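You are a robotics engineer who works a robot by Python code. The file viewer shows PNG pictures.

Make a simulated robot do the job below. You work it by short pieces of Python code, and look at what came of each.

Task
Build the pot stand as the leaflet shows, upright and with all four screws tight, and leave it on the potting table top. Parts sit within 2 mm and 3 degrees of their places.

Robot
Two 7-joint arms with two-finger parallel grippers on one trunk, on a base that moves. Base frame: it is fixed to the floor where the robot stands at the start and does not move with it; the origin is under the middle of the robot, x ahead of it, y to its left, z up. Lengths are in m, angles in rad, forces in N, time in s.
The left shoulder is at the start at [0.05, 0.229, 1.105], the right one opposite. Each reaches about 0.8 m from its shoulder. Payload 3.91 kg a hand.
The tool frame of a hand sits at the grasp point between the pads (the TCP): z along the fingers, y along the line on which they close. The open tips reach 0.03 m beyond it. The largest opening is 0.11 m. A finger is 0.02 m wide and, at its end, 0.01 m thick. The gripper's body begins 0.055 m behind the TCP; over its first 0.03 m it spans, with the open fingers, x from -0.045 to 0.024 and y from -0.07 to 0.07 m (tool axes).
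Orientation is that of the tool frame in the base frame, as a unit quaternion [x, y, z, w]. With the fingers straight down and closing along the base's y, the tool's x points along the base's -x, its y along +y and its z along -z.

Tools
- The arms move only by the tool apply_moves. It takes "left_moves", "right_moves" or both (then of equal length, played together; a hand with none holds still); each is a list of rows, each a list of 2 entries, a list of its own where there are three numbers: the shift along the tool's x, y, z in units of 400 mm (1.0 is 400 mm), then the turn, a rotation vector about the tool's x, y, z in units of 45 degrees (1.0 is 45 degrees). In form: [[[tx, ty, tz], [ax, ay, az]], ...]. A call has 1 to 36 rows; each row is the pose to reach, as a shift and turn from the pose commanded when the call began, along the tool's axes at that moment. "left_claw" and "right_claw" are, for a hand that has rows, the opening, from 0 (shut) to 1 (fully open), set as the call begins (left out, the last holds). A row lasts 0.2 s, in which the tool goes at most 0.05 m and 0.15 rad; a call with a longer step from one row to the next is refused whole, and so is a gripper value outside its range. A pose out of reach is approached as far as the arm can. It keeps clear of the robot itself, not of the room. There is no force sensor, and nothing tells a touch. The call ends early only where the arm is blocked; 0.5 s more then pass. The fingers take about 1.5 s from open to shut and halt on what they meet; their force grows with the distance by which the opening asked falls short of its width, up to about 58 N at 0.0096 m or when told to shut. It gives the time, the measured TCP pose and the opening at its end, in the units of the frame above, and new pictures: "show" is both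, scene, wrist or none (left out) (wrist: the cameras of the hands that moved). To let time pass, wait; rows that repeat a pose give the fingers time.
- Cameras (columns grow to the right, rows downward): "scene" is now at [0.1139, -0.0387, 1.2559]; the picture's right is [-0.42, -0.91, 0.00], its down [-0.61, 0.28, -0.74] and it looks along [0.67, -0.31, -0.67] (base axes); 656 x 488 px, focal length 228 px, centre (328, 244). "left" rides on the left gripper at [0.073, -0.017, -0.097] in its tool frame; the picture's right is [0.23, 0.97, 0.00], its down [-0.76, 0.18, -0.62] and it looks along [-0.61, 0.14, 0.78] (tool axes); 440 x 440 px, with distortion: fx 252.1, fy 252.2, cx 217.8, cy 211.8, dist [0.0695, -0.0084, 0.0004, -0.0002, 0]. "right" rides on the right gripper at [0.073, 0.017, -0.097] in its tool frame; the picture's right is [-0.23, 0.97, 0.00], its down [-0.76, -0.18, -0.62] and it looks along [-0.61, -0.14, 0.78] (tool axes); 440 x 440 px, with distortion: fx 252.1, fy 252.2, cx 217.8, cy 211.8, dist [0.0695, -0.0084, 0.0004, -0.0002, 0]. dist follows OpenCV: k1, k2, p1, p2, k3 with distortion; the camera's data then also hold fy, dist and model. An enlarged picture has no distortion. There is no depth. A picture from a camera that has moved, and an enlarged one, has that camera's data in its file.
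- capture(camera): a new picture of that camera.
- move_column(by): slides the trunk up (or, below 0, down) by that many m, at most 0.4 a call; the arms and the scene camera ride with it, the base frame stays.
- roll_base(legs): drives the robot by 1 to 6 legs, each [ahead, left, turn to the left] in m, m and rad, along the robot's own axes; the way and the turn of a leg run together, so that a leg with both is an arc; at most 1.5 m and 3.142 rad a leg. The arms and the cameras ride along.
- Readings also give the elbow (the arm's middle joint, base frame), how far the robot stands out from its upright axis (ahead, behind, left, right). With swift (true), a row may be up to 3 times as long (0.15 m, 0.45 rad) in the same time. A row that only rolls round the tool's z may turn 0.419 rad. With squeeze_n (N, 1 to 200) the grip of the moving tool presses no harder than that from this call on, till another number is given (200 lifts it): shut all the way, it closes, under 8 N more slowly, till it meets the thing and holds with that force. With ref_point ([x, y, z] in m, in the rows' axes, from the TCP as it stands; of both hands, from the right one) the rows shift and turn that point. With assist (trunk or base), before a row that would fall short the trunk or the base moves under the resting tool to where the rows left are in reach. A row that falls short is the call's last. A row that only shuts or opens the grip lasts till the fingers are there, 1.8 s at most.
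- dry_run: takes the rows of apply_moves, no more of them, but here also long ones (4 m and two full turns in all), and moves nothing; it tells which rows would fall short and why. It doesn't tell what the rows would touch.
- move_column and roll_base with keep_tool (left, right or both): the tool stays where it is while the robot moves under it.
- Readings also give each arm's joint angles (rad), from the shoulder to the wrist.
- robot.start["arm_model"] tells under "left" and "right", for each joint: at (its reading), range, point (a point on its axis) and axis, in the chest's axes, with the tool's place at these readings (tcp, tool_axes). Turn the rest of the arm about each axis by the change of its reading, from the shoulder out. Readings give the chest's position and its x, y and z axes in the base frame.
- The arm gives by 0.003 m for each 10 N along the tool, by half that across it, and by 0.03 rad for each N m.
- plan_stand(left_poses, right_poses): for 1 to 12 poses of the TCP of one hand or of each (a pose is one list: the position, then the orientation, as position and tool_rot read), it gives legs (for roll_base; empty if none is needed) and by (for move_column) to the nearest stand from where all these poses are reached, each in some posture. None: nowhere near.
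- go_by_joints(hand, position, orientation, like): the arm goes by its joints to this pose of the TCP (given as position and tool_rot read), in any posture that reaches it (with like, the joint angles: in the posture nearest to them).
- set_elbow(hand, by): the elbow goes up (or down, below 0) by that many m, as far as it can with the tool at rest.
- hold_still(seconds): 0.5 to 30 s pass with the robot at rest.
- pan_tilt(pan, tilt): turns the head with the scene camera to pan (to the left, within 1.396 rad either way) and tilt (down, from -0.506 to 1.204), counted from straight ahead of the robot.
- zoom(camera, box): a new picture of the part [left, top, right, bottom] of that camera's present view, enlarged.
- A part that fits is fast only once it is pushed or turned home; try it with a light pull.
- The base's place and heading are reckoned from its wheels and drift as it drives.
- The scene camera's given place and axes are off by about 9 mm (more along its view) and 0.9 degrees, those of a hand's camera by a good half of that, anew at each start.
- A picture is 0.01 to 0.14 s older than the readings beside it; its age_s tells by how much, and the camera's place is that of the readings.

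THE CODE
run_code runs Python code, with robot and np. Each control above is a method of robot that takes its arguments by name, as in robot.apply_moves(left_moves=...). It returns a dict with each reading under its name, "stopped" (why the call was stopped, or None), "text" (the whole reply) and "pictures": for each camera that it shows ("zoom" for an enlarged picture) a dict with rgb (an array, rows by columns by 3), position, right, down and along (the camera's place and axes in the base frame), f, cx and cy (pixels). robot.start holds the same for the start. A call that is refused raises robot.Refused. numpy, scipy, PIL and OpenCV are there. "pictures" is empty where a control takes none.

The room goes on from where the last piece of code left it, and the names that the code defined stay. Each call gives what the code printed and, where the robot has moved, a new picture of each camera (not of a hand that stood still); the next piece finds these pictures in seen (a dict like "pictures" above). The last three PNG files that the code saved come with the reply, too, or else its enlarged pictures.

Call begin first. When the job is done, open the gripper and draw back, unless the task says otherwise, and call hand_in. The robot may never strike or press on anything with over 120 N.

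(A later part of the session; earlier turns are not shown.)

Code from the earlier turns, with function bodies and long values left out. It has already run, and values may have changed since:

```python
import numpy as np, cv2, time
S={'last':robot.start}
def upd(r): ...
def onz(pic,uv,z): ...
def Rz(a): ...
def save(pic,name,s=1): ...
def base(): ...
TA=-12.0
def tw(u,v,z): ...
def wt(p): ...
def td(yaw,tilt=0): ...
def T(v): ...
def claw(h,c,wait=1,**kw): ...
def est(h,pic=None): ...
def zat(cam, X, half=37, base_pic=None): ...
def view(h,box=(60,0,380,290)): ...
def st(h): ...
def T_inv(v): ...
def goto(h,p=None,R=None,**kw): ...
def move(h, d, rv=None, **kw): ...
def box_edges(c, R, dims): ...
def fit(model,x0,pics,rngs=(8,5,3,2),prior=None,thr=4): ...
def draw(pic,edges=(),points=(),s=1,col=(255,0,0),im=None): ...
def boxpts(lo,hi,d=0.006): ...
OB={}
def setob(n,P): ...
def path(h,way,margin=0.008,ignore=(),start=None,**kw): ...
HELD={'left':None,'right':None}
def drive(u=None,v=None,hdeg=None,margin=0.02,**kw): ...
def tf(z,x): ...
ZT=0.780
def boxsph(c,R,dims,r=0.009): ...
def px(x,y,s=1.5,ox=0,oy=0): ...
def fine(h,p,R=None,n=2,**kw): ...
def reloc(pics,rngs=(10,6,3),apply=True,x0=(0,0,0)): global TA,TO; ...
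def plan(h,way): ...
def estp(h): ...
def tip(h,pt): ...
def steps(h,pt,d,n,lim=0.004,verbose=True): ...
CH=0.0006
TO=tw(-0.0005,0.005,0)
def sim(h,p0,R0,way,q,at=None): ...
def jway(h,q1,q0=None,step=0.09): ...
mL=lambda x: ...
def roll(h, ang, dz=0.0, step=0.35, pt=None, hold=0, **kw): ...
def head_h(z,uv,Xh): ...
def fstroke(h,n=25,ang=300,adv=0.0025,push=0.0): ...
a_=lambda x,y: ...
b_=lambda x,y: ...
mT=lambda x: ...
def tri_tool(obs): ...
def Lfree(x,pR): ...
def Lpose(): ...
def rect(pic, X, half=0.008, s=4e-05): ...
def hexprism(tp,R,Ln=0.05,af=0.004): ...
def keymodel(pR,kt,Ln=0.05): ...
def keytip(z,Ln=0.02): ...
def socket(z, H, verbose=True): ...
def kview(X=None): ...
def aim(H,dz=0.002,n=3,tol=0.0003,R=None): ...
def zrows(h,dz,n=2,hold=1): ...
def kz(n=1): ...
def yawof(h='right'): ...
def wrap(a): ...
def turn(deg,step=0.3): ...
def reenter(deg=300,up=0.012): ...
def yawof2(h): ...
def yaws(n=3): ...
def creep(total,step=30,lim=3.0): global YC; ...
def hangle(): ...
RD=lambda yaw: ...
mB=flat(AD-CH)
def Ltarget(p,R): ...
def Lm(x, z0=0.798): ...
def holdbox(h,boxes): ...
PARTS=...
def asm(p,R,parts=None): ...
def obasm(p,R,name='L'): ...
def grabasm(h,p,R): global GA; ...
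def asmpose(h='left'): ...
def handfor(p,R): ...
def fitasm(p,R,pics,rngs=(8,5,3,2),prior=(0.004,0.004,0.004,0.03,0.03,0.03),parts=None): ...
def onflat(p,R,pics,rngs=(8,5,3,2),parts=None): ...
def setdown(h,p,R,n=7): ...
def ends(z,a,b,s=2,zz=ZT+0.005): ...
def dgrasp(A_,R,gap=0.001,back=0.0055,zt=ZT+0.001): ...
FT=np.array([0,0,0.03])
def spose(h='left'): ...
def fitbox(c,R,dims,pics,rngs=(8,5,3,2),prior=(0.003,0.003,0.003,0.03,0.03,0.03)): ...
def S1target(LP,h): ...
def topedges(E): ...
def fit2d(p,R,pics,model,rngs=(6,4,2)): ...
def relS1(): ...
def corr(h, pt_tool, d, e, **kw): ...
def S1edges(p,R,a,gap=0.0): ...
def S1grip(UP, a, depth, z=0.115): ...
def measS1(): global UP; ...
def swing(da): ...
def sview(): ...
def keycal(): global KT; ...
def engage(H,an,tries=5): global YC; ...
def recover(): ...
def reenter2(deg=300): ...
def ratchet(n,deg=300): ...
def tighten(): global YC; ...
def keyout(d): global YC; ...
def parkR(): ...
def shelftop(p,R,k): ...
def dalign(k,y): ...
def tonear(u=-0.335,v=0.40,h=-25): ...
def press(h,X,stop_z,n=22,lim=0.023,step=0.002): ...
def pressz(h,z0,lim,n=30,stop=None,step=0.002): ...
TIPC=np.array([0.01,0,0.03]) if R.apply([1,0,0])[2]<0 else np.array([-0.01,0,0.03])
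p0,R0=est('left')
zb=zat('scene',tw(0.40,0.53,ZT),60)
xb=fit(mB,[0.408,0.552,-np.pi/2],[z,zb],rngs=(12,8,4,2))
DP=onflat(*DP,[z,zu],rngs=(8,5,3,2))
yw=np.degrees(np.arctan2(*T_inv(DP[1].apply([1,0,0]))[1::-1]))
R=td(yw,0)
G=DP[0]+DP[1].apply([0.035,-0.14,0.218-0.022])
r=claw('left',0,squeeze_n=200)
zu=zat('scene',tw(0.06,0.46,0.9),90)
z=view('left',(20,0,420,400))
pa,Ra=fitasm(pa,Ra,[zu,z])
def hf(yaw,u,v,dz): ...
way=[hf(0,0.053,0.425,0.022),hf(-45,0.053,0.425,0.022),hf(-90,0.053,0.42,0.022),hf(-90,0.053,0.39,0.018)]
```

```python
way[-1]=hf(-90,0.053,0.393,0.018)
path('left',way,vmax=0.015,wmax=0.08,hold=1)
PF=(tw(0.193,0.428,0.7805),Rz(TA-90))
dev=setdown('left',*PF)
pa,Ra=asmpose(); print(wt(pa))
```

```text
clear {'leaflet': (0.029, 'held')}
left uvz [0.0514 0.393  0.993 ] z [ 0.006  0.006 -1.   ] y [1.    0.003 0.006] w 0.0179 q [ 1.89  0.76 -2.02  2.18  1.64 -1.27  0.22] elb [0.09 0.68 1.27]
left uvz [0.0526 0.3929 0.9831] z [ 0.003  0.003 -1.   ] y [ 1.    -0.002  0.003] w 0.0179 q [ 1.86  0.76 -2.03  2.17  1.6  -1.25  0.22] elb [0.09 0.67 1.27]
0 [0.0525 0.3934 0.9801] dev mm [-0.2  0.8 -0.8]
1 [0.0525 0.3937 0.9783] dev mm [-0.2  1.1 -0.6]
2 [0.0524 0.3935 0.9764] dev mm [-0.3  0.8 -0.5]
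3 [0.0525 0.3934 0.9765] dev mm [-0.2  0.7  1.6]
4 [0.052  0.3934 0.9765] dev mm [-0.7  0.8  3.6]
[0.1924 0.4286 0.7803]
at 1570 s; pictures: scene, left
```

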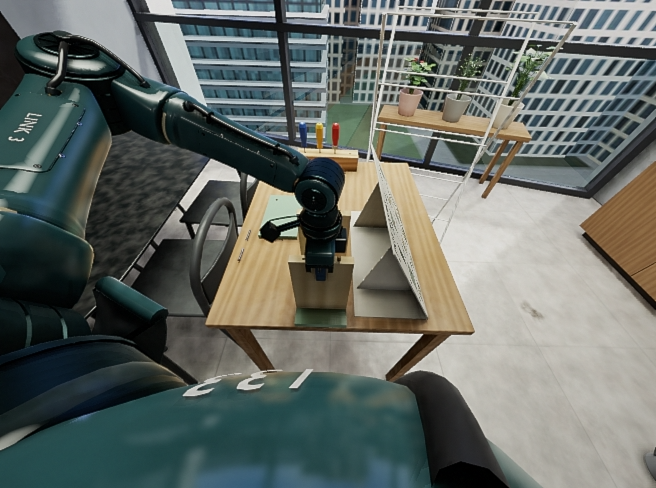

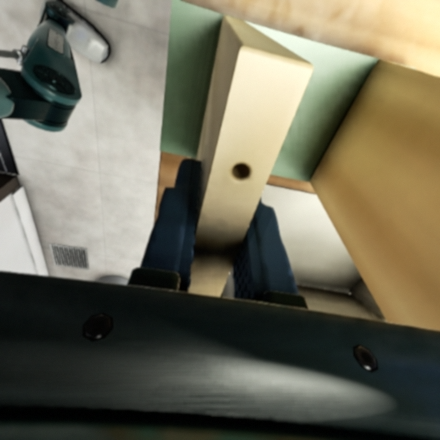

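```python
move('left',[0,0,0.003],quiet=True,hold=1,margin=-1)
claw('left',0.4,wait=2); HELD['left']=np.zeros((0,4))
move('left',[0,0,0.10],vmax=0.025,quiet=True,hold=1,margin=-1)
obasm(pa,Ra)
R=td(-90,0)
goto('left',tw(0.16,0.56,1.08),R,vmax=0.04)
zu=zat('scene',tw(0.10,0.42,0.9),90)
DP=onflat(pa,Rz(TA-90),[zu]); print(wt(DP[0]),T_inv(DP[1].apply([0,1,0]))); obasm(*DP); save(draw(zu,asm(*DP)),'a.png')
OB.pop('B',None)
pB=tw(0.345,0.552,0.798+0.03)
way=[(tw(0.30,0.56,0.98),R),(pB+[0,0,0.04],R),(pB+[0,0,0.005],R)]
plan('left',way+[(pB+T([-0.23,0,0]),R)])
```

```text
clear {'L': (0.049, 'finger')}
left uvz [0.1591 0.5599 1.0799] z [ 0.003  0.001 -1.   ] y [1.    0.005 0.003] w 0.0436 q [ 2.14  1.3  -2.01  1.99  1.75 -1.61 -0.47] elb [0.01 0.82 1.25]
n 255 med px 0.15
fit [-0.1 -1.1 -0.1] [-0.   -0.   -0.37]
[0.1923 0.4275 0.7802] [ 1.     -0.0064  0.    ]
  end q [ 1.61  1.15 -2.29  1.98  1.27 -0.95 -0.22] min margin 0.27 elb [0.04 0.78 1.2 ]
every row is in reach {'L': (0.041, 'hand')}
at 1574 s; pictures: scene, left, a.png
```

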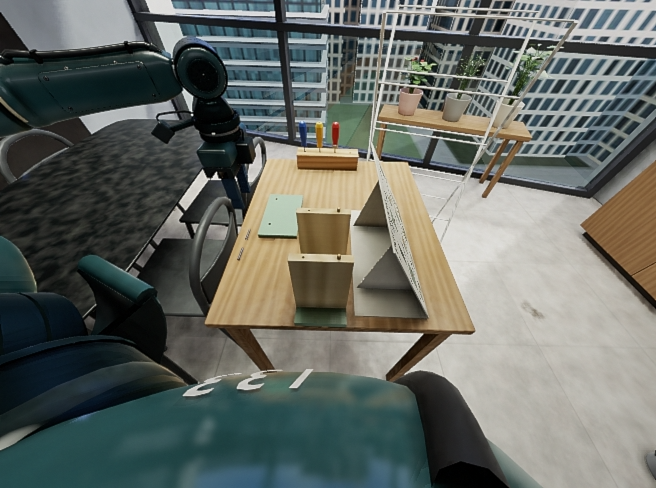

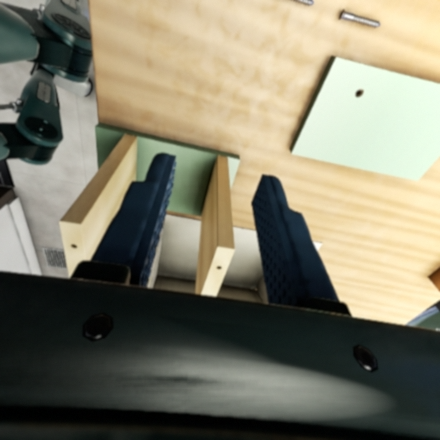

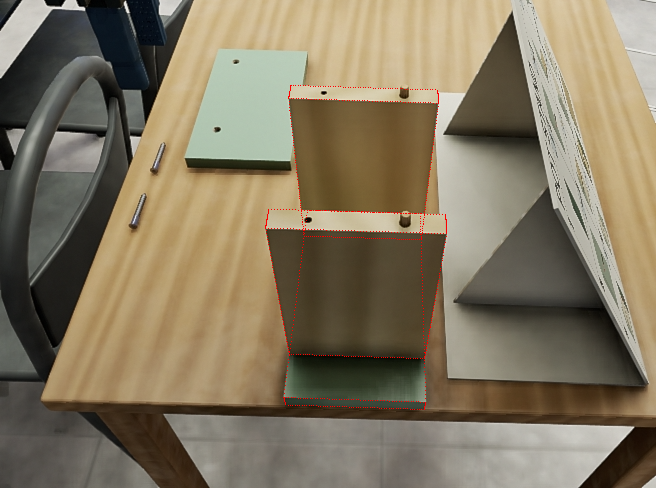

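```python
path('left',way,vmax=0.035,claw=0.55,hold=1)
fine('left',pB+[0,0,0.003],R)
d=steps('left',FT,[0,0,-0.002],7,lim=0.004)
move('left',[-0.17,0.002,0],vmax=0.014,quiet=True,hold=1)
move('left',[0,0,0.035],vmax=0.02,quiet=True,hold=1)
move('left',[0.10,0,0],vmax=0.03,quiet=True,hold=1)
z=view('left',(0,0,440,440)); zb=zat('scene',tw(0.22,0.55,ZT),70)
xb=fit(mB,[0.24,0.551,-np.pi/2],[z,zb],rngs=(12,8,4,2)); print(xb,np.degrees(xb[2])); save(draw(z,mB(xb),s=2),'a.png'); save(draw(zb,mB(xb)),'b.png')
```

```text
left uvz [0.3456 0.553  0.8325] z [ 0.003  0.    -1.   ] y [1.    0.004 0.003] w 0.0605 q [ 1.4   0.71 -2.01  0.81  1.87 -1.08 -1.08] elb [0.1  0.66 1.16]
left uvz [0.3449 0.5527 0.8312] z [-0.005  0.002 -1.   ] y [ 1.     0.003 -0.005] w 0.0605 q [ 1.39  0.71 -2.    0.8   1.88 -1.09 -1.09] elb [0.1  0.66 1.16]
0 [0.3456 0.5533 0.7983] dev mm [ 0.5  0.3 -0.9]
1 [0.346  0.5531 0.7982] dev mm [0.9 0.1 1.1]
2 [0.3455 0.5529 0.7979] dev mm [0.4 0.  2.7]
3 [0.3456 0.553  0.7979] dev mm [0.6 0.1 4.8]
n 201 med px 1.18
[ 0.2416  0.5506 -1.5811] -90.59193038633971
at 1585 s; pictures: scene, left, a.png, b.png
```

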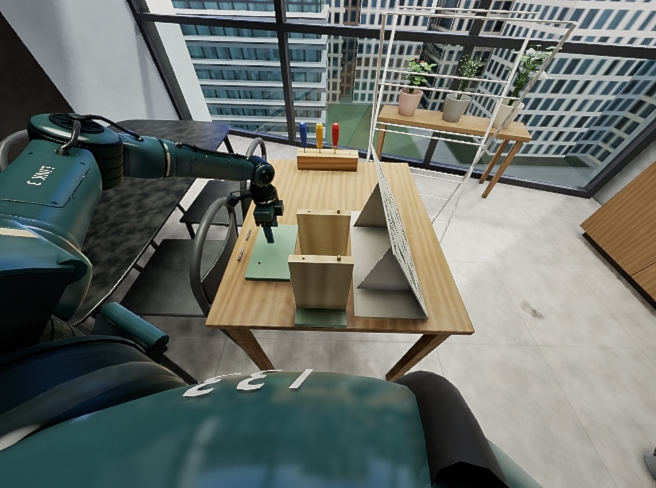

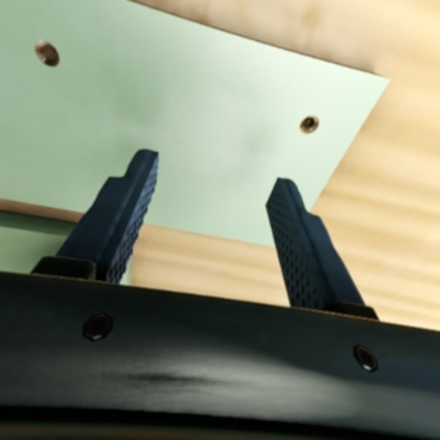

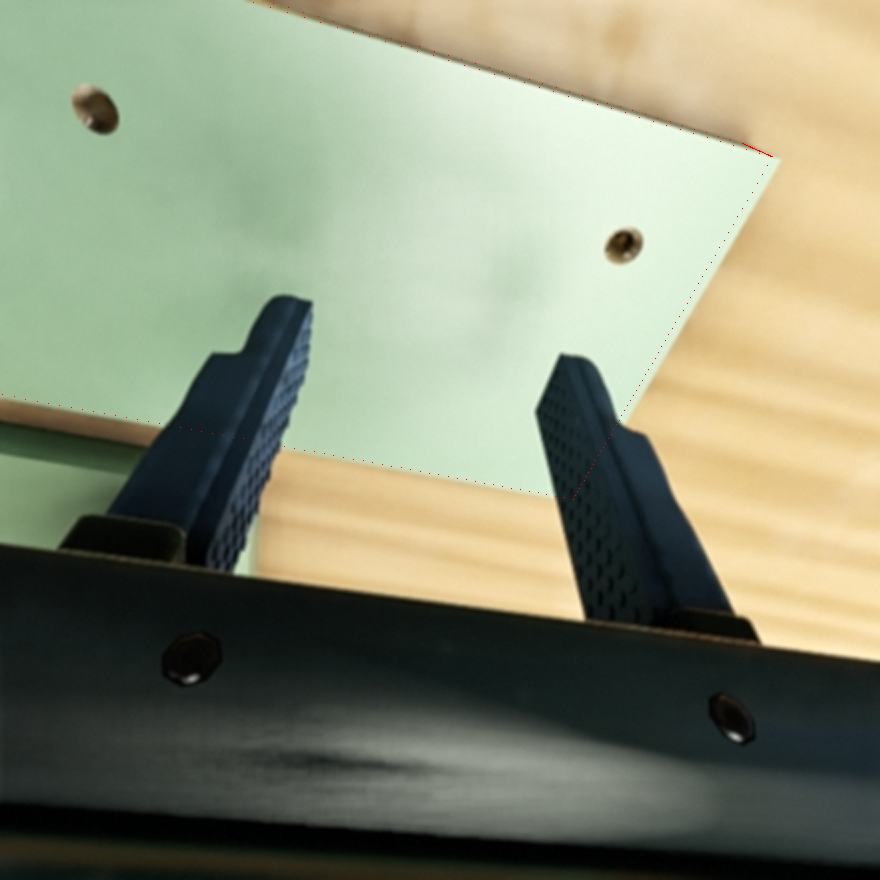

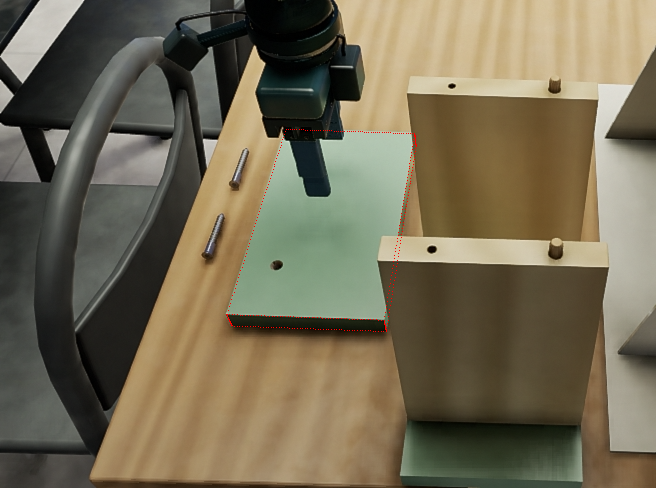

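```python
pB=tw(0.28,0.552,0.828)
fine('left',pB+[0,0,0.004],R,vmax=0.015)
d=steps('left',FT,[0,0,-0.002],7,lim=0.004)
move('left',[-0.179,0.0,0],vmax=0.014,quiet=True,hold=1)
move('left',[0,0,0.05],vmax=0.02,quiet=True,hold=1)
path('left',[(tw(0.12,0.57,1.10),R)],vmax=0.035)
zb=zat('scene',tw(0.07,0.52,ZT),70)
xb=fit(mB,[0.065,0.551,-np.pi/2],[zb],rngs=(12,8,4,2)); print(xb,np.degrees(xb[2])); save(draw(zb,mB(xb)),'b.png')
```

```text
left uvz [0.28   0.5512 0.8324] z [ 0.002  0.001 -1.   ] y [1.    0.002 0.002] w 0.0604 q [ 1.45  0.91 -2.02  1.27  1.66 -1.03 -0.79] elb [0.08 0.72 1.17]
0 [0.2807 0.5509 0.7998] dev mm [ 0.  -0.3 -0.3]
1 [0.2801 0.5515 0.7976] dev mm [-0.6  0.4 -0.5]
2 [0.28   0.5516 0.7975] dev mm [-0.7  0.5  1.4]
3 [0.28   0.5515 0.7975] dev mm [-0.7  0.4  3.4]
4 [0.2798 0.5517 0.7972] dev mm [-0.9  0.6  5. ]
clear {'L': (0.045, 'hand')}
left uvz [0.1208 0.5709 1.1003] z [ 0.002  0.001 -1.   ] y [1.    0.002 0.002] w 0.0608 q [ 1.93  1.4  -1.69  2.13  1.74 -1.74 -0.4 ] elb [-0.01  0.84  1.24]
n 141 med px 0.27
[ 0.0659  0.5486 -1.5807] -90.56919848550622
at 1595 s; pictures: scene, left, b.png
```

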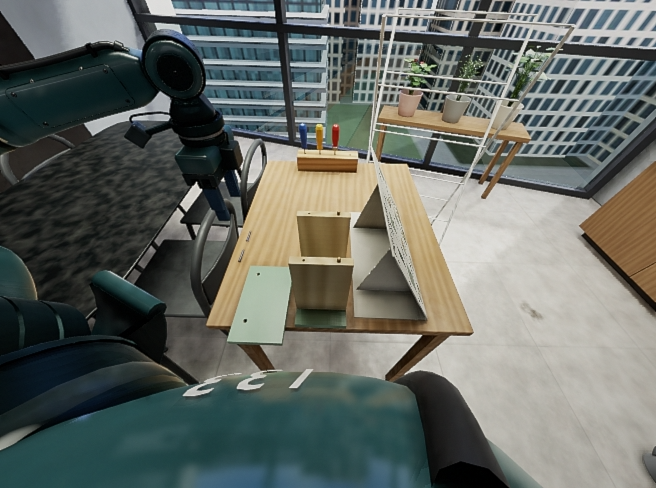

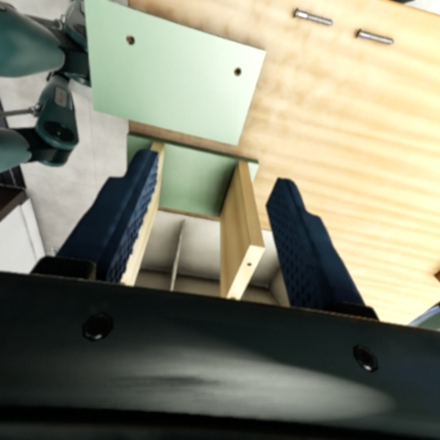

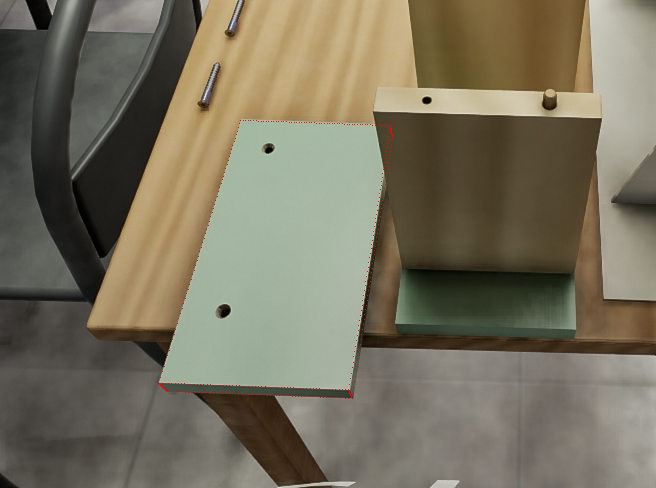

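```python
setob('B',boxpts([xb[0]-0.11,xb[1]-0.065,ZT],[xb[0]+0.11,xb[1]+0.065,ZT+0.018]))
drive(-0.42,0.41); drive(hdeg=0); drive(-0.60,0.41)
upd(robot.pan_tilt(pan=0.08,tilt=0.65))
def reloc2(uv,half=100):
    # re-anchor the table frame on the assembly (its table pose is known), then refine by the table's edges
    global TO,TA,DP
    zu=zat('scene',tw(uv[0]-0.08,uv[1]-0.03,0.9),60)
    D=onflat(tw(uv[0],uv[1],0.7803),Rz(TA+uv[2]),[zu],rngs=(24,14,8,4,2))
    s=wt(D[0])[:2]-np.array(uv[:2])
    ims=reloc([zat('scene',tw(0.25,0.33,ZT),half)],rngs=(4,3,3),x0=(s[0],s[1],0))
    DP=D; obasm(*DP); print('frame',wt(DP[0]),np.degrees(np.arctan2(*T_inv(DP[1].apply([1,0,0]))[1::-1])),'base',wt(base()[0]))
    save(ims[0],'a.png'); save(draw(zu,asm(*DP)),'b.png')
reloc2((0.1923,0.4275,-90.4)); st('left')
```

```text
base [-0.4166  0.4117  0.    ] -24.76 None
base [-0.4167  0.4101  0.    ] -0.3 None
base [-0.5924  0.4078  0.    ] -0.35 None
n 258 med px 0.25
fit [ 0.8 -3.2 -0.5] [-0.   -0.   -0.16]
n 168 med px 0.6
table shift [-0.0023 -0.0019 -0.0056]
frame [0.193  0.4272 0.7798] -90.24198210082116 base [-0.5929  0.4063  0.    ]
left uvz [-0.247   0.7564  1.1008] z [ 0.002  0.001 -1.   ] y [0.908 0.419 0.003] w 0.0608 q [ 1.93  1.4  -1.69  2.13  1.74 -1.74 -0.39] elb [-0.48  0.94  1.24]
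at 1601 s; pictures: scene, right, left, a.png, b.png
```

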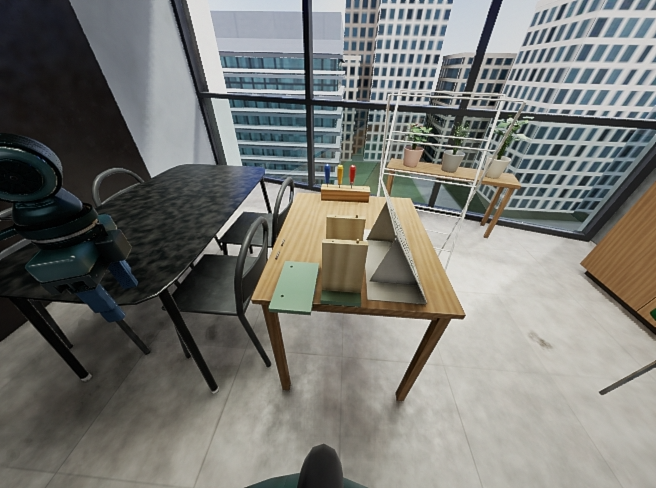

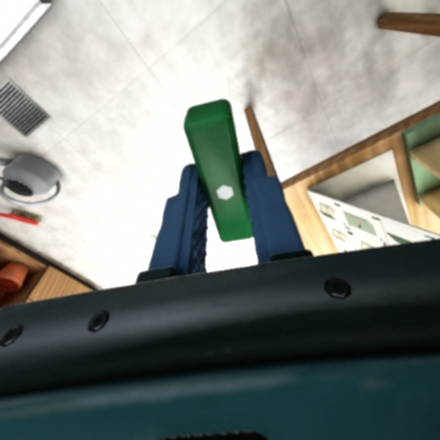

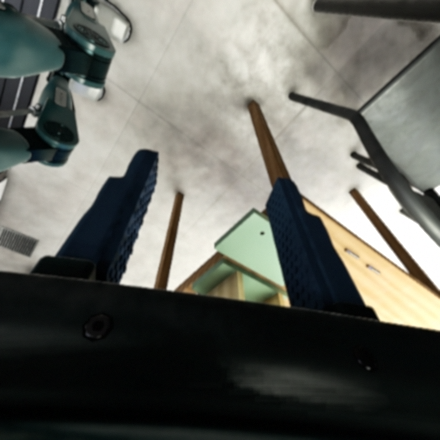

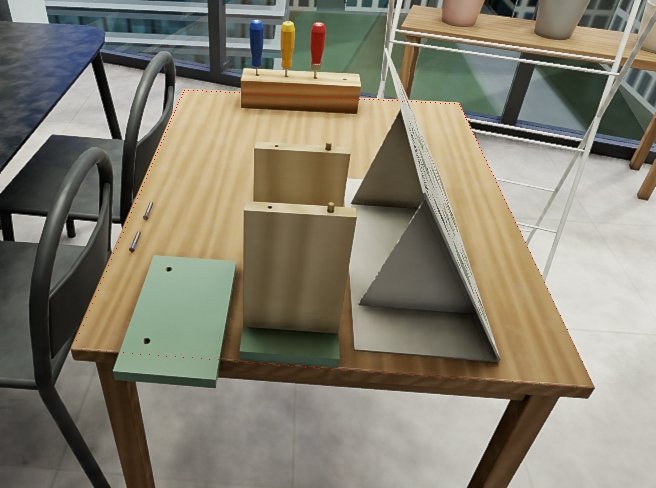

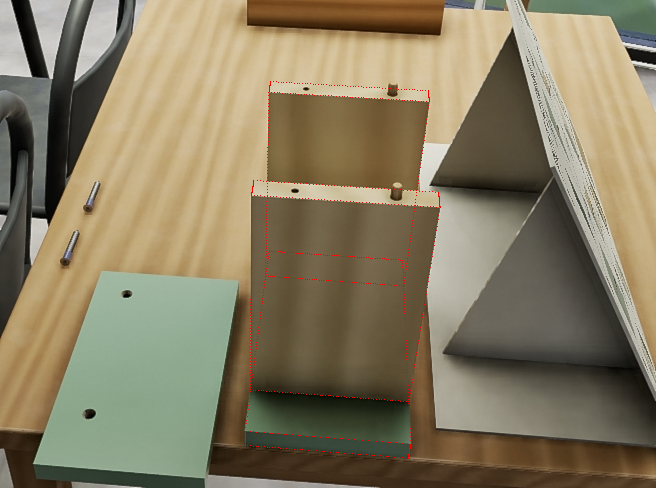

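```python
zb=zat('scene',tw(0.07,0.55,ZT),50)
xb=fit(mB,[0.066,0.549,-np.pi/2],[zb],rngs=(12,8,4,2)); print(xb,np.degrees(xb[2]))
R1=tf([1,0,0],[0,1,0]); R2=tf([1,0,0],[0,-1,0])
q=np.array(S['last']['left_joint angles']); p0,R0=est('left')
Rm=tf([0.7,0,-0.7],[0,1,0])
for nm,Rg,mid in (('R1',R1,[(tw(-0.17,0.66,0.98),Rm)]),('R2',R2,[(tw(-0.17,0.66,0.98),td(0,45))])):
    print(nm)
    way=mid+[(tw(-0.11,0.549,0.7895),Rg),(tw(-0.04,0.549,0.7895),Rg)]
    qs=sim('left',p0,R0,way,q)
    qs=sim('left',*way[-1],[(tw(-0.06,0.55,1.06),Rg),(tw(0.006,0.392,1.05),Rg),(tw(0.006,0.392,1.008),Rg)],qs[-1])
```

```text
n 179 med px 0.45
[ 0.0663  0.5481 -1.5788] -90.45691031626183
R1
  start [ 1.93  1.4  -1.69  2.13  1.74 -1.74 -0.39] end [ 0.87  0.34 -2.01  1.13 -0.8  -1.3   0.86] margin 0.11 min|q6| 1.13 maxstep 0.15 err 0.000 {'B': (0.018, 'finger')}
  start [ 0.87  0.34 -2.01  1.13 -0.8  -1.3   0.86] end [ 1.23  0.15 -1.8   1.44 -0.38 -1.39  0.32] margin 0.44 min|q6| 1.32 maxstep 0.07 err 0.000 {'L': (0.008, 'finger'), 'B': (-0.008, 'finger')}
R2
  start [ 1.93  1.4  -1.69  2.13  1.74 -1.74 -0.39] end [ 0.32  0.28 -0.93  1.13 -1.57 -0.79  3.  ] margin 0.00 min|q6| 0.79 maxstep 0.17 err 0.000 {'B': (0.018, 'finger')}
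  start [ 0.32  0.28 -0.93  1.13 -1.57 -0.79  3.  ] end [ 0.41 -0.16 -0.66  1.44 -1.11 -0.75  2.71] margin 0.00 min|q6| 0.40 maxstep 0.11 err 0.000 {'L': (0.008, 'finger'), 'B': (-0.008, 'finger')}
at 1601 s; pictures: 3380_zoom.png
```

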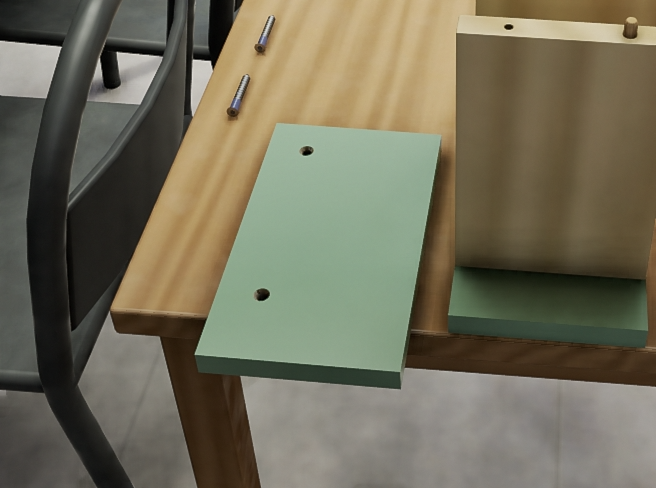

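```python
ywB=np.degrees(xb[2])+90
Rg=Rz(ywB)*R1
cB=tw(xb[0],xb[1],ZT+0.009); RB=Rz(TA+np.degrees(xb[2]))   # B's own axes = frame axes (X front, Y to bottom end)
gB=cB+RB.apply([0,-0.11+0.005,0.0003])
path('left',[(tw(-0.17,0.66,0.98),Rm),(gB+T([-0.09,0,0.03]),Rg),(gB+T([-0.055,0,0]),Rg)],vmax=0.035,claw=0.42,hold=1)
z=view('left',(60,0,380,320)); zb=zat('scene',tw(0.03,0.55,ZT),50)
xb=fit(mB,xb,[zb,z],rngs=(8,4,2)); print(xb,np.degrees(xb[2])); save(draw(z,mB(xb),s=2),'a.png')
```

```text
clear {'B': (0.031, 'finger')}
left uvz [-0.0937  0.5494  0.7883] z [ 1.    -0.011 -0.002] y [ 0.002 -0.001  1.   ] w 0.0468 q [ 0.83  0.41 -2.04  1.31 -0.84 -1.43  0.8 ] elb [-0.34  0.75  1.01]
n 201 med px 0.92
[ 0.0663  0.5481 -1.5765] -90.32570085942878
at 1605 s; pictures: scene, left, a.png
```

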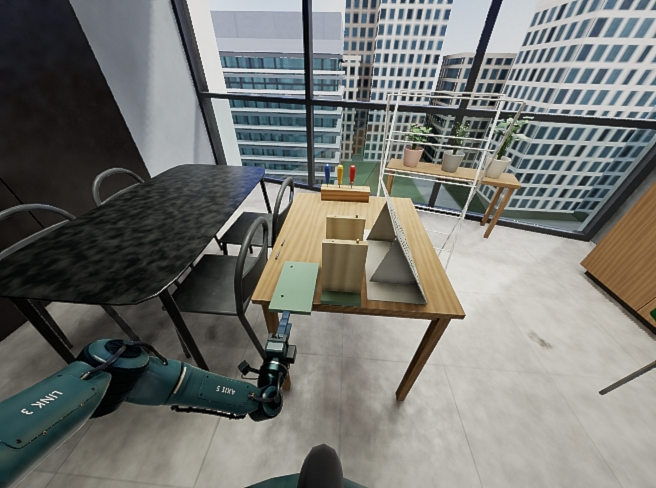

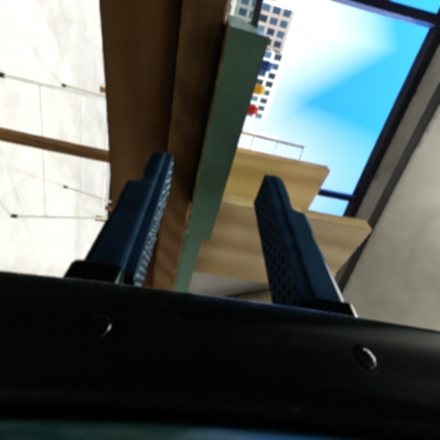

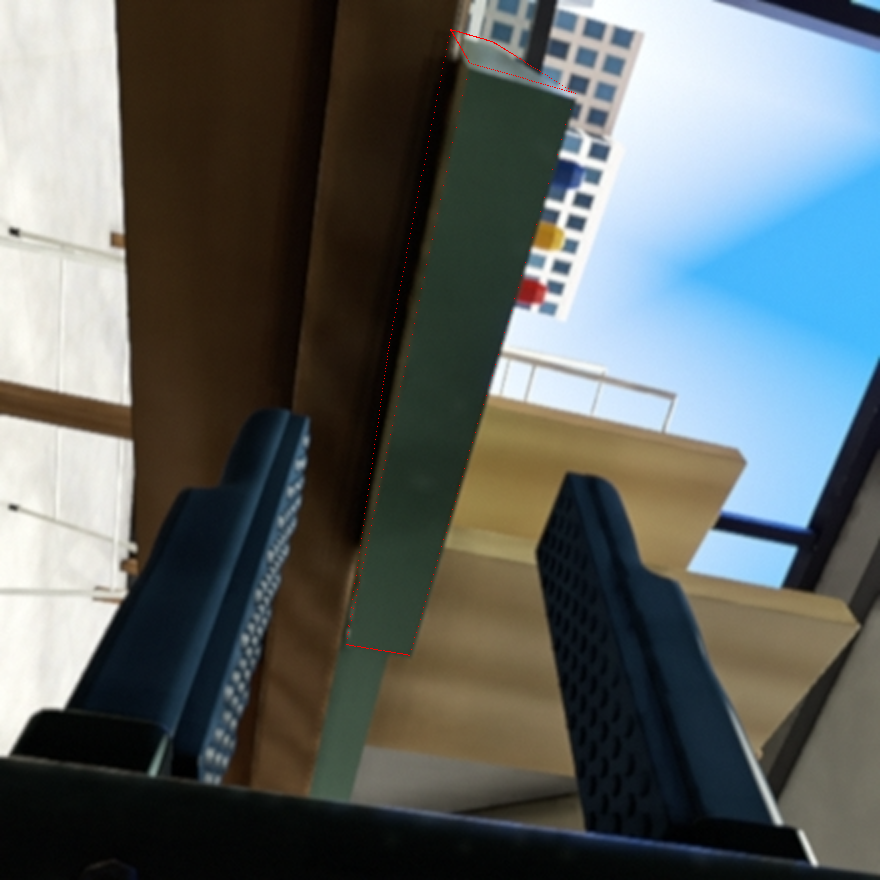

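```python
ywB=np.degrees(xb[2])+90; Rg=Rz(ywB)*R1
cB=tw(xb[0],xb[1],ZT+0.009); RB=Rz(TA+np.degrees(xb[2])); gB=cB+RB.apply([0,-0.11+0.005,0.0003])
OB.pop('B',None)
fine('left',gB,Rg,vmax=0.015,margin=-1)
r=claw('left',0,squeeze_n=200); print('w',r['left_grip_width'])
ph,Rh=estp('left'); GB=(Rh.inv().apply(cB-ph),Rh.inv()*RB)
BD=[0.13,0.22,0.018]
HELD['left']=boxsph(GB[0],GB[1],BD)
move('left',[0,0,0.02],vmax=0.008,quiet=True,hold=1,margin=-1); print('w',S['last']['left_grip_width'])
move('left',[0,0.01,0.08],vmax=0.02,quiet=True,hold=1,margin=-1)
def Bpose(): ph,Rh=estp('left'); return ph+Rh.apply(GB[0]),Rh*GB[1]
c,Rb_=Bpose(); zb=zat('scene',c,55); z=view('left',(60,0,380,320))
c,Rb_=fitbox(c,Rb_,BD,[zb,z]); print(wt(c),np.degrees(T_inv((Rb_*RB.inv()).as_rotvec())).round(2))
save(draw(zb,box_edges(c,Rb_,np.array(BD)-CH)),'a.png'); save(draw(z,box_edges(c,Rb_,np.array(BD)-CH),s=2),'b.png')
```

```text
left uvz [-0.0391  0.5487  0.7883] z [ 1.    -0.002 -0.001] y [ 0.001 -0.002  1.   ] w 0.0468 q [ 0.85  0.34 -1.98  1.12 -0.82 -1.28  0.85] elb [-0.33  0.73  1.01]
w 0.0177
w 0.0176
n 209 med px 0.24
fit [1.4 0.  0.8] [ 0.43 -0.14 -0.11]
[0.0647 0.557  0.8891] [-0.27 -0.13 -0.35]
at 1611 s; pictures: scene, left, a.png, b.png
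```

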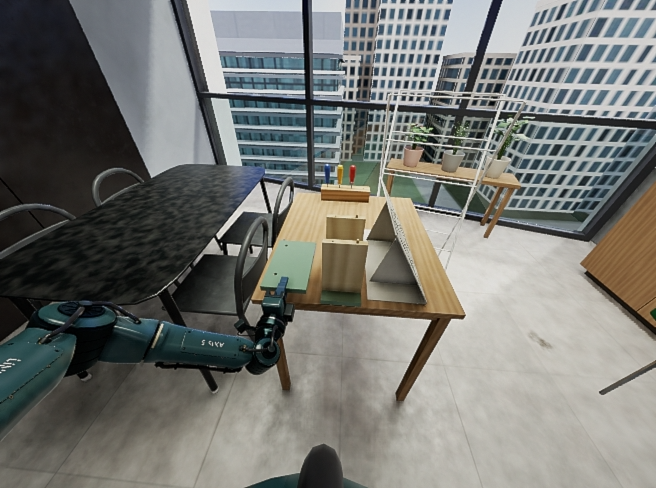

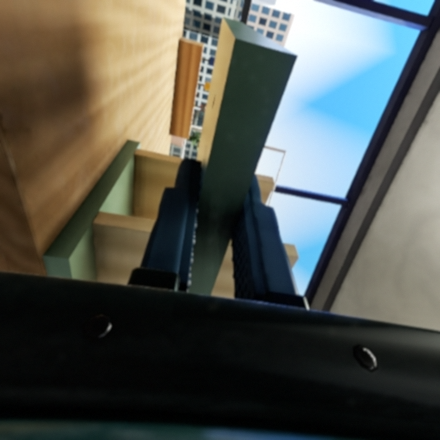

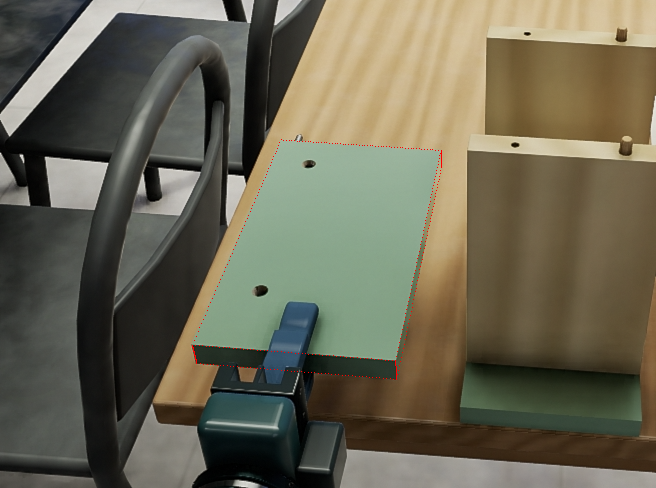

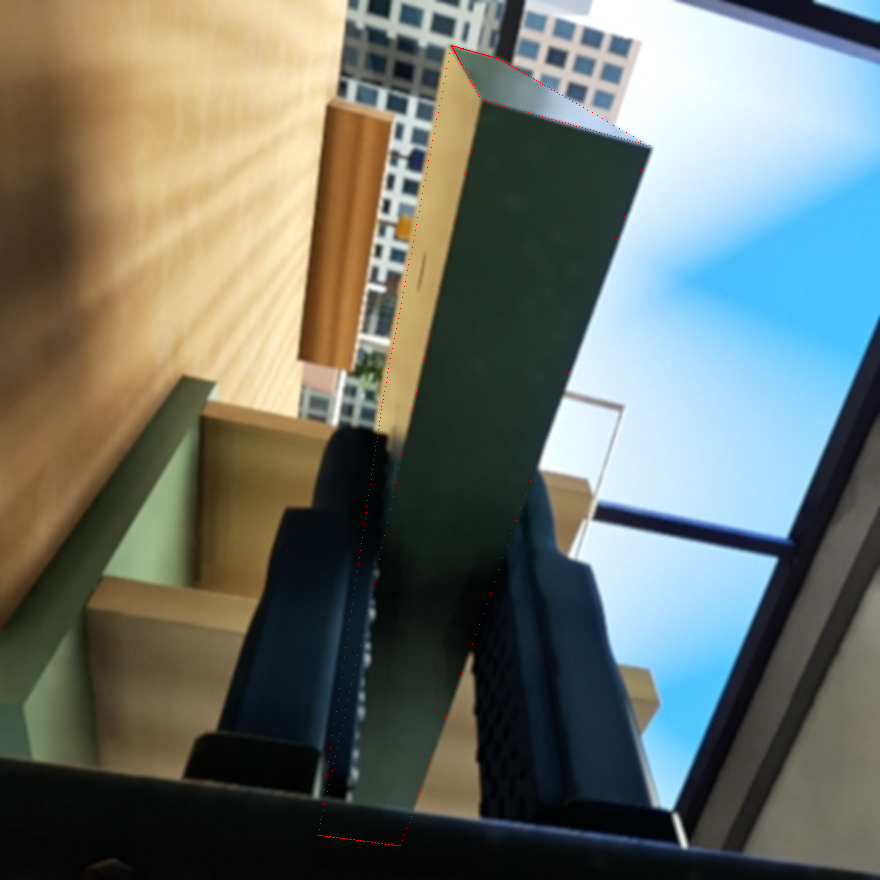

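```python
ph,Rh=estp('left'); GB=(Rh.inv().apply(c-ph),Rh.inv()*Rb_); HELD['left']=boxsph(GB[0],GB[1],BD)
def Bhand(c,R): Rh=R*GB[1].inv(); return c-Rh.apply(GB[0]),Rh
def Bseat(D,gap=0): return D[0]+D[1].apply(np.array(PARTS['B'][0])+[0,0,gap]),D[1]
cs,Rs=Bseat(DP)
way=[Bhand(cs+T([-0.02,0.165,0.055]),Rs),Bhand(cs+T([0,0,0.055]),Rs),Bhand(cs+T([0,0,0.018]),Rs)]
plan('left',way)
path('left',way,vmax=0.025,hold=1)
fine('left',*way[-1])
upd(robot.pan_tilt(pan=0.0,tilt=0.55))
def measB(rng=(6,4,2)):
    global DP
    c,R=Bpose(); zb=zat('scene',c-[0,0,0.03],45); zu=zat('scene',c-[0,0,0.11]+T([-0.04,0,0]),62); z=view('left',(40,0,360,320))
    c,R=fitbox(c,R,BD,[zb,z],rngs=rng)
    D=fitasm(*DP,[zu,z],rngs=rng,prior=(0.01,0.01,0.001,0.002,0.002,0.05))
    cs,Rs=Bseat(D); e=np.degrees(T_inv((Rs*R.inv()).as_rotvec()))
    dd=[T_inv(cs+Rs.apply([0.035,y,-0.009])-c-R.apply([0.035,y,-0.009]))*1e3 for y in (-0.059,0.081)]
    print('near dowel',dd[0].round(1),'far dowel',dd[1].round(1),'turn',e.round(2))
    EB=box_edges(c,R,np.array(BD)-CH)
    save(draw(zb,asm(*D),s=2,col=(0,0,255),im=draw(zb,EB,s=2)),'a.png'); save(draw(z,asm(*D),s=2,col=(0,255,255),im=draw(z,EB,s=2)),'b.png')
    return (c,R),D,e
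Bp,D,e=measB()
```

```text
end q [ 1.26  0.16 -1.79  1.48 -0.34 -1.4   0.29] min margin 0.57 elb [-0.25  0.67  1.12]
every row is in reach {'L': (0.013, 'finger')}
clear {'L': (0.013, 'finger')}
left uvz [0.0092 0.3921 1.0255] z [1.    0.001 0.001] y [-0.001 -0.003  1.   ] w 0.0176 q [ 1.27  0.16 -1.8   1.48 -0.33 -1.4   0.3 ] elb [-0.25  0.67  1.12]
left uvz [0.0072 0.3931 1.0244] z [ 1.     0.009 -0.004] y [ 0.004 -0.005  1.   ] w 0.0176 q [ 1.27  0.16 -1.8   1.48 -0.33 -1.41  0.29] elb [-0.25  0.67  1.12]
n 176 med px 0.39
fit [-0.9 -0.9 -0.5] [-0.21  0.05 -0.1 ]
n 221 med px 0.38
fit [ 1.9 -0.7  0. ] [ 0.05 -0.11 -0.45]
near dowel [  1.1  -0.  -17.9] far dowel [  1.1  -1.6 -17.5] turn [ 0.02 -0.19 -0.66]
at 1618 s; pictures: scene, left, a.png, b.png
```

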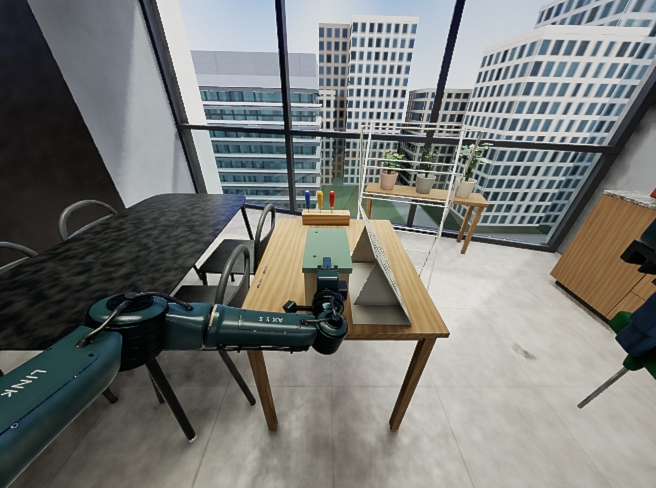

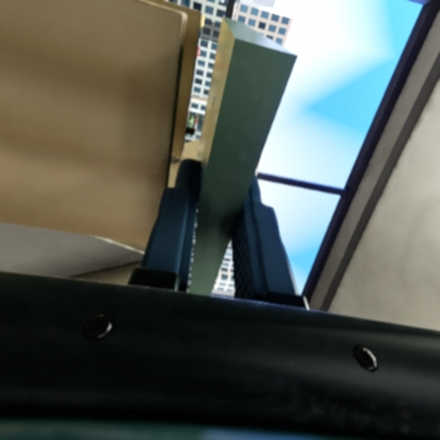

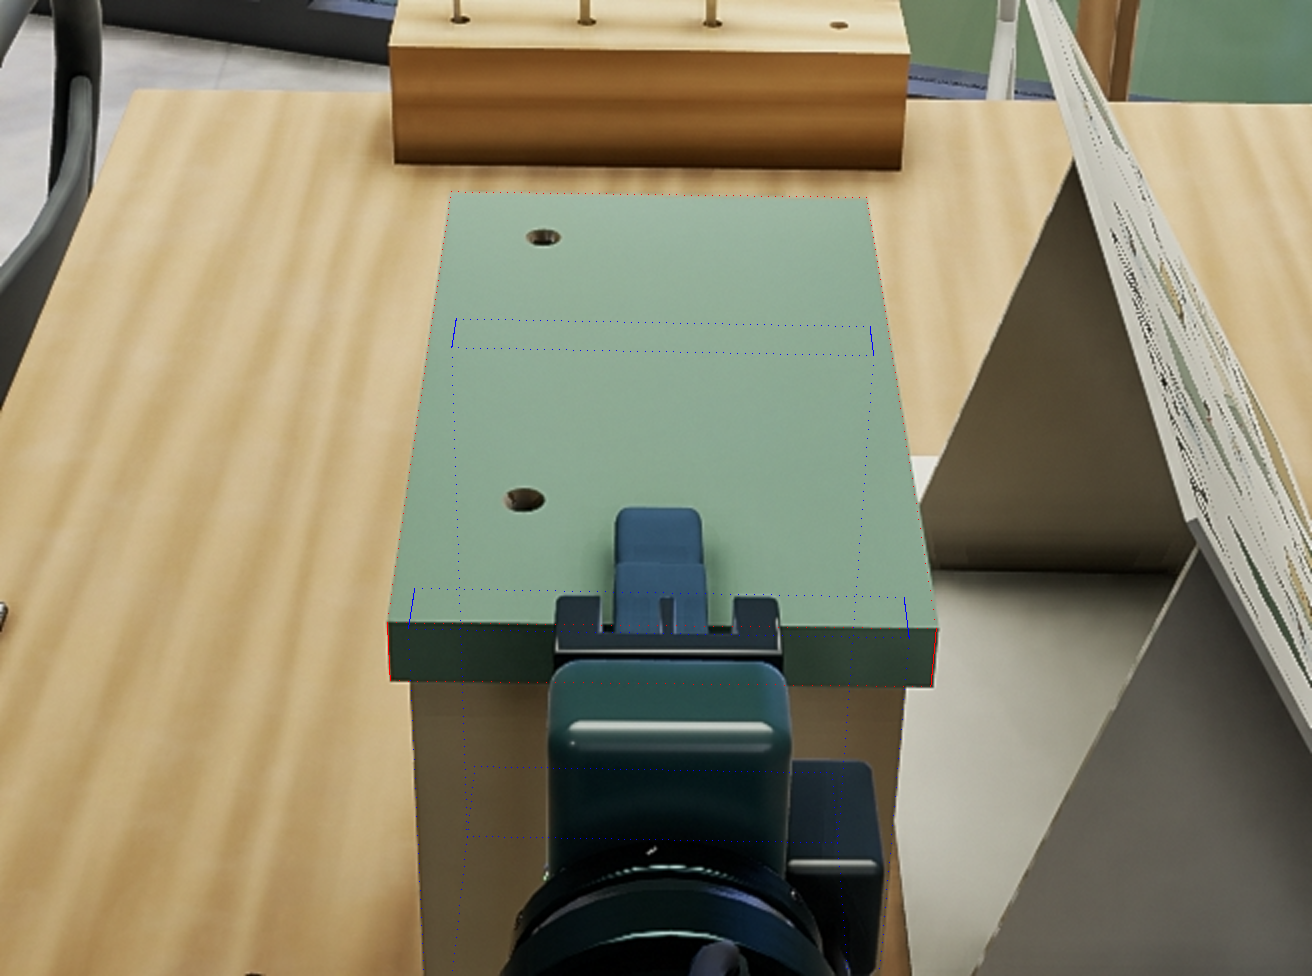

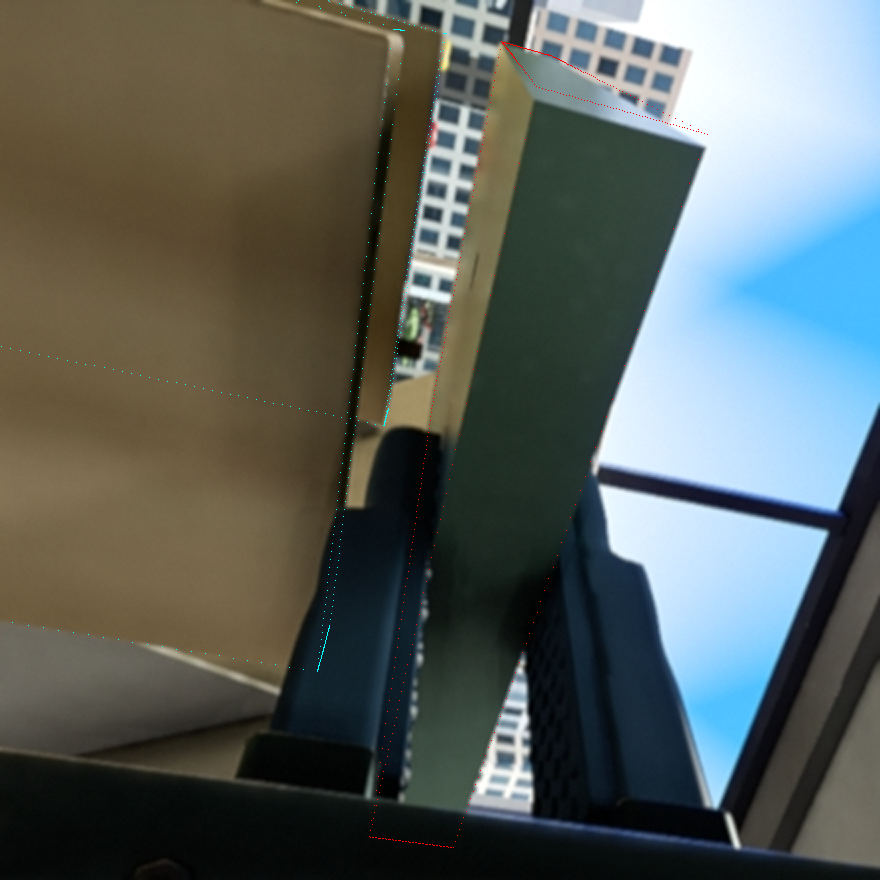

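```python
def relout(c,R,D,tag):
    cs,Rs=Bseat(D); e=np.degrees(T_inv((Rs*R.inv()).as_rotvec()))
    dd=[T_inv(cs+Rs.apply([0.035,y,-0.009])-c-R.apply([0.035,y,-0.009]))*1e3 for y in (-0.059,0.081)]
    print(tag,'near dowel',dd[0].round(1),'far dowel',dd[1].round(1),'turn',e.round(2)); return dd,e
def measW(show=True):
    z=view('left',(20,0,340,320)); z0=view('left',(0,0,440,440)); ph,Rh=z['tcp']
    c,R=ph+Rh.apply(GB[0]),Rh*GB[1]
    c,R=fitbox(c,R,BD,[z],rngs=(6,4,2),prior=(0.002,0.001,0.002,0.01,0.01,0.01))
    print(' B in hand',(Rh.inv().apply(c-ph)*1e3).round(1),np.degrees((GB[1].inv()*Rh.inv()*R).as_rotvec()).round(2))
    D=fitasm(*DP,[z],rngs=(8,5,3,2),prior=(0.004,0.004,0.002,0.01,0.01,0.02),parts=['S1','S2'])
    o=relout(c,R,D,'wrist')
    if show: save(draw(z,asm(*D),s=3,col=(0,255,255),im=draw(z,box_edges(c,R,np.array(BD)-CH),s=3)),'b.png')
    return o
def measS(show=True):
    c,R=Bpose(); zb=zat('scene',c-[0,0,0.01],40); zu=zat('scene',c-[0,0,0.13]+T([-0.08,0,0]),50)
    c,R=fitbox(c,R,BD,[zb],rngs=(6,4,2),prior=(0.003,0.003,0.001,0.005,0.005,0.02))
    D=fitasm(*DP,[zu],rngs=(8,5,3,2),prior=(0.01,0.01,0.001,0.003,0.003,0.005),parts=['A','S1'])
    o=relout(c,R,D,'scene')
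    if show: save(draw(zu,asm(*D),s=2,col=(0,0,255),im=draw(zu,box_edges(c,R,np.array(BD)-CH),s=2)),'a.png')
    return o
measW(); measS()
```

```text
n 39 med px 0.15
fit [-0.2 -4.  -0.4] [ 0.07  0.32 -0.01]
 B in hand [ -1.7   0.4 101. ] [ 0.07  0.32 -0.01]
n 115 med px 0.22
fit [ 5.8 -3.  -0.1] [ 0.16 -0.19  1.22]
wrist near dowel [  9.7  -6.1 -18. ] far dowel [  9.7  -3.8 -18. ] turn [-0.15  0.01  0.91]
n 161 med px 0.13
fit [-0.8 -4.   1.5] [-0.46  0.21  0.  ]
n 133 med px 0.33
fit [0.7 0.3 5.6] [ 0.01 -0.5   0.01]
scene near dowel [  2.1   0.2 -15.4] far dowel [  2.1  -0.6 -13.4] turn [-0.18 -0.82 -0.31]
at 1618 s; pictures: b.png, a.png
```

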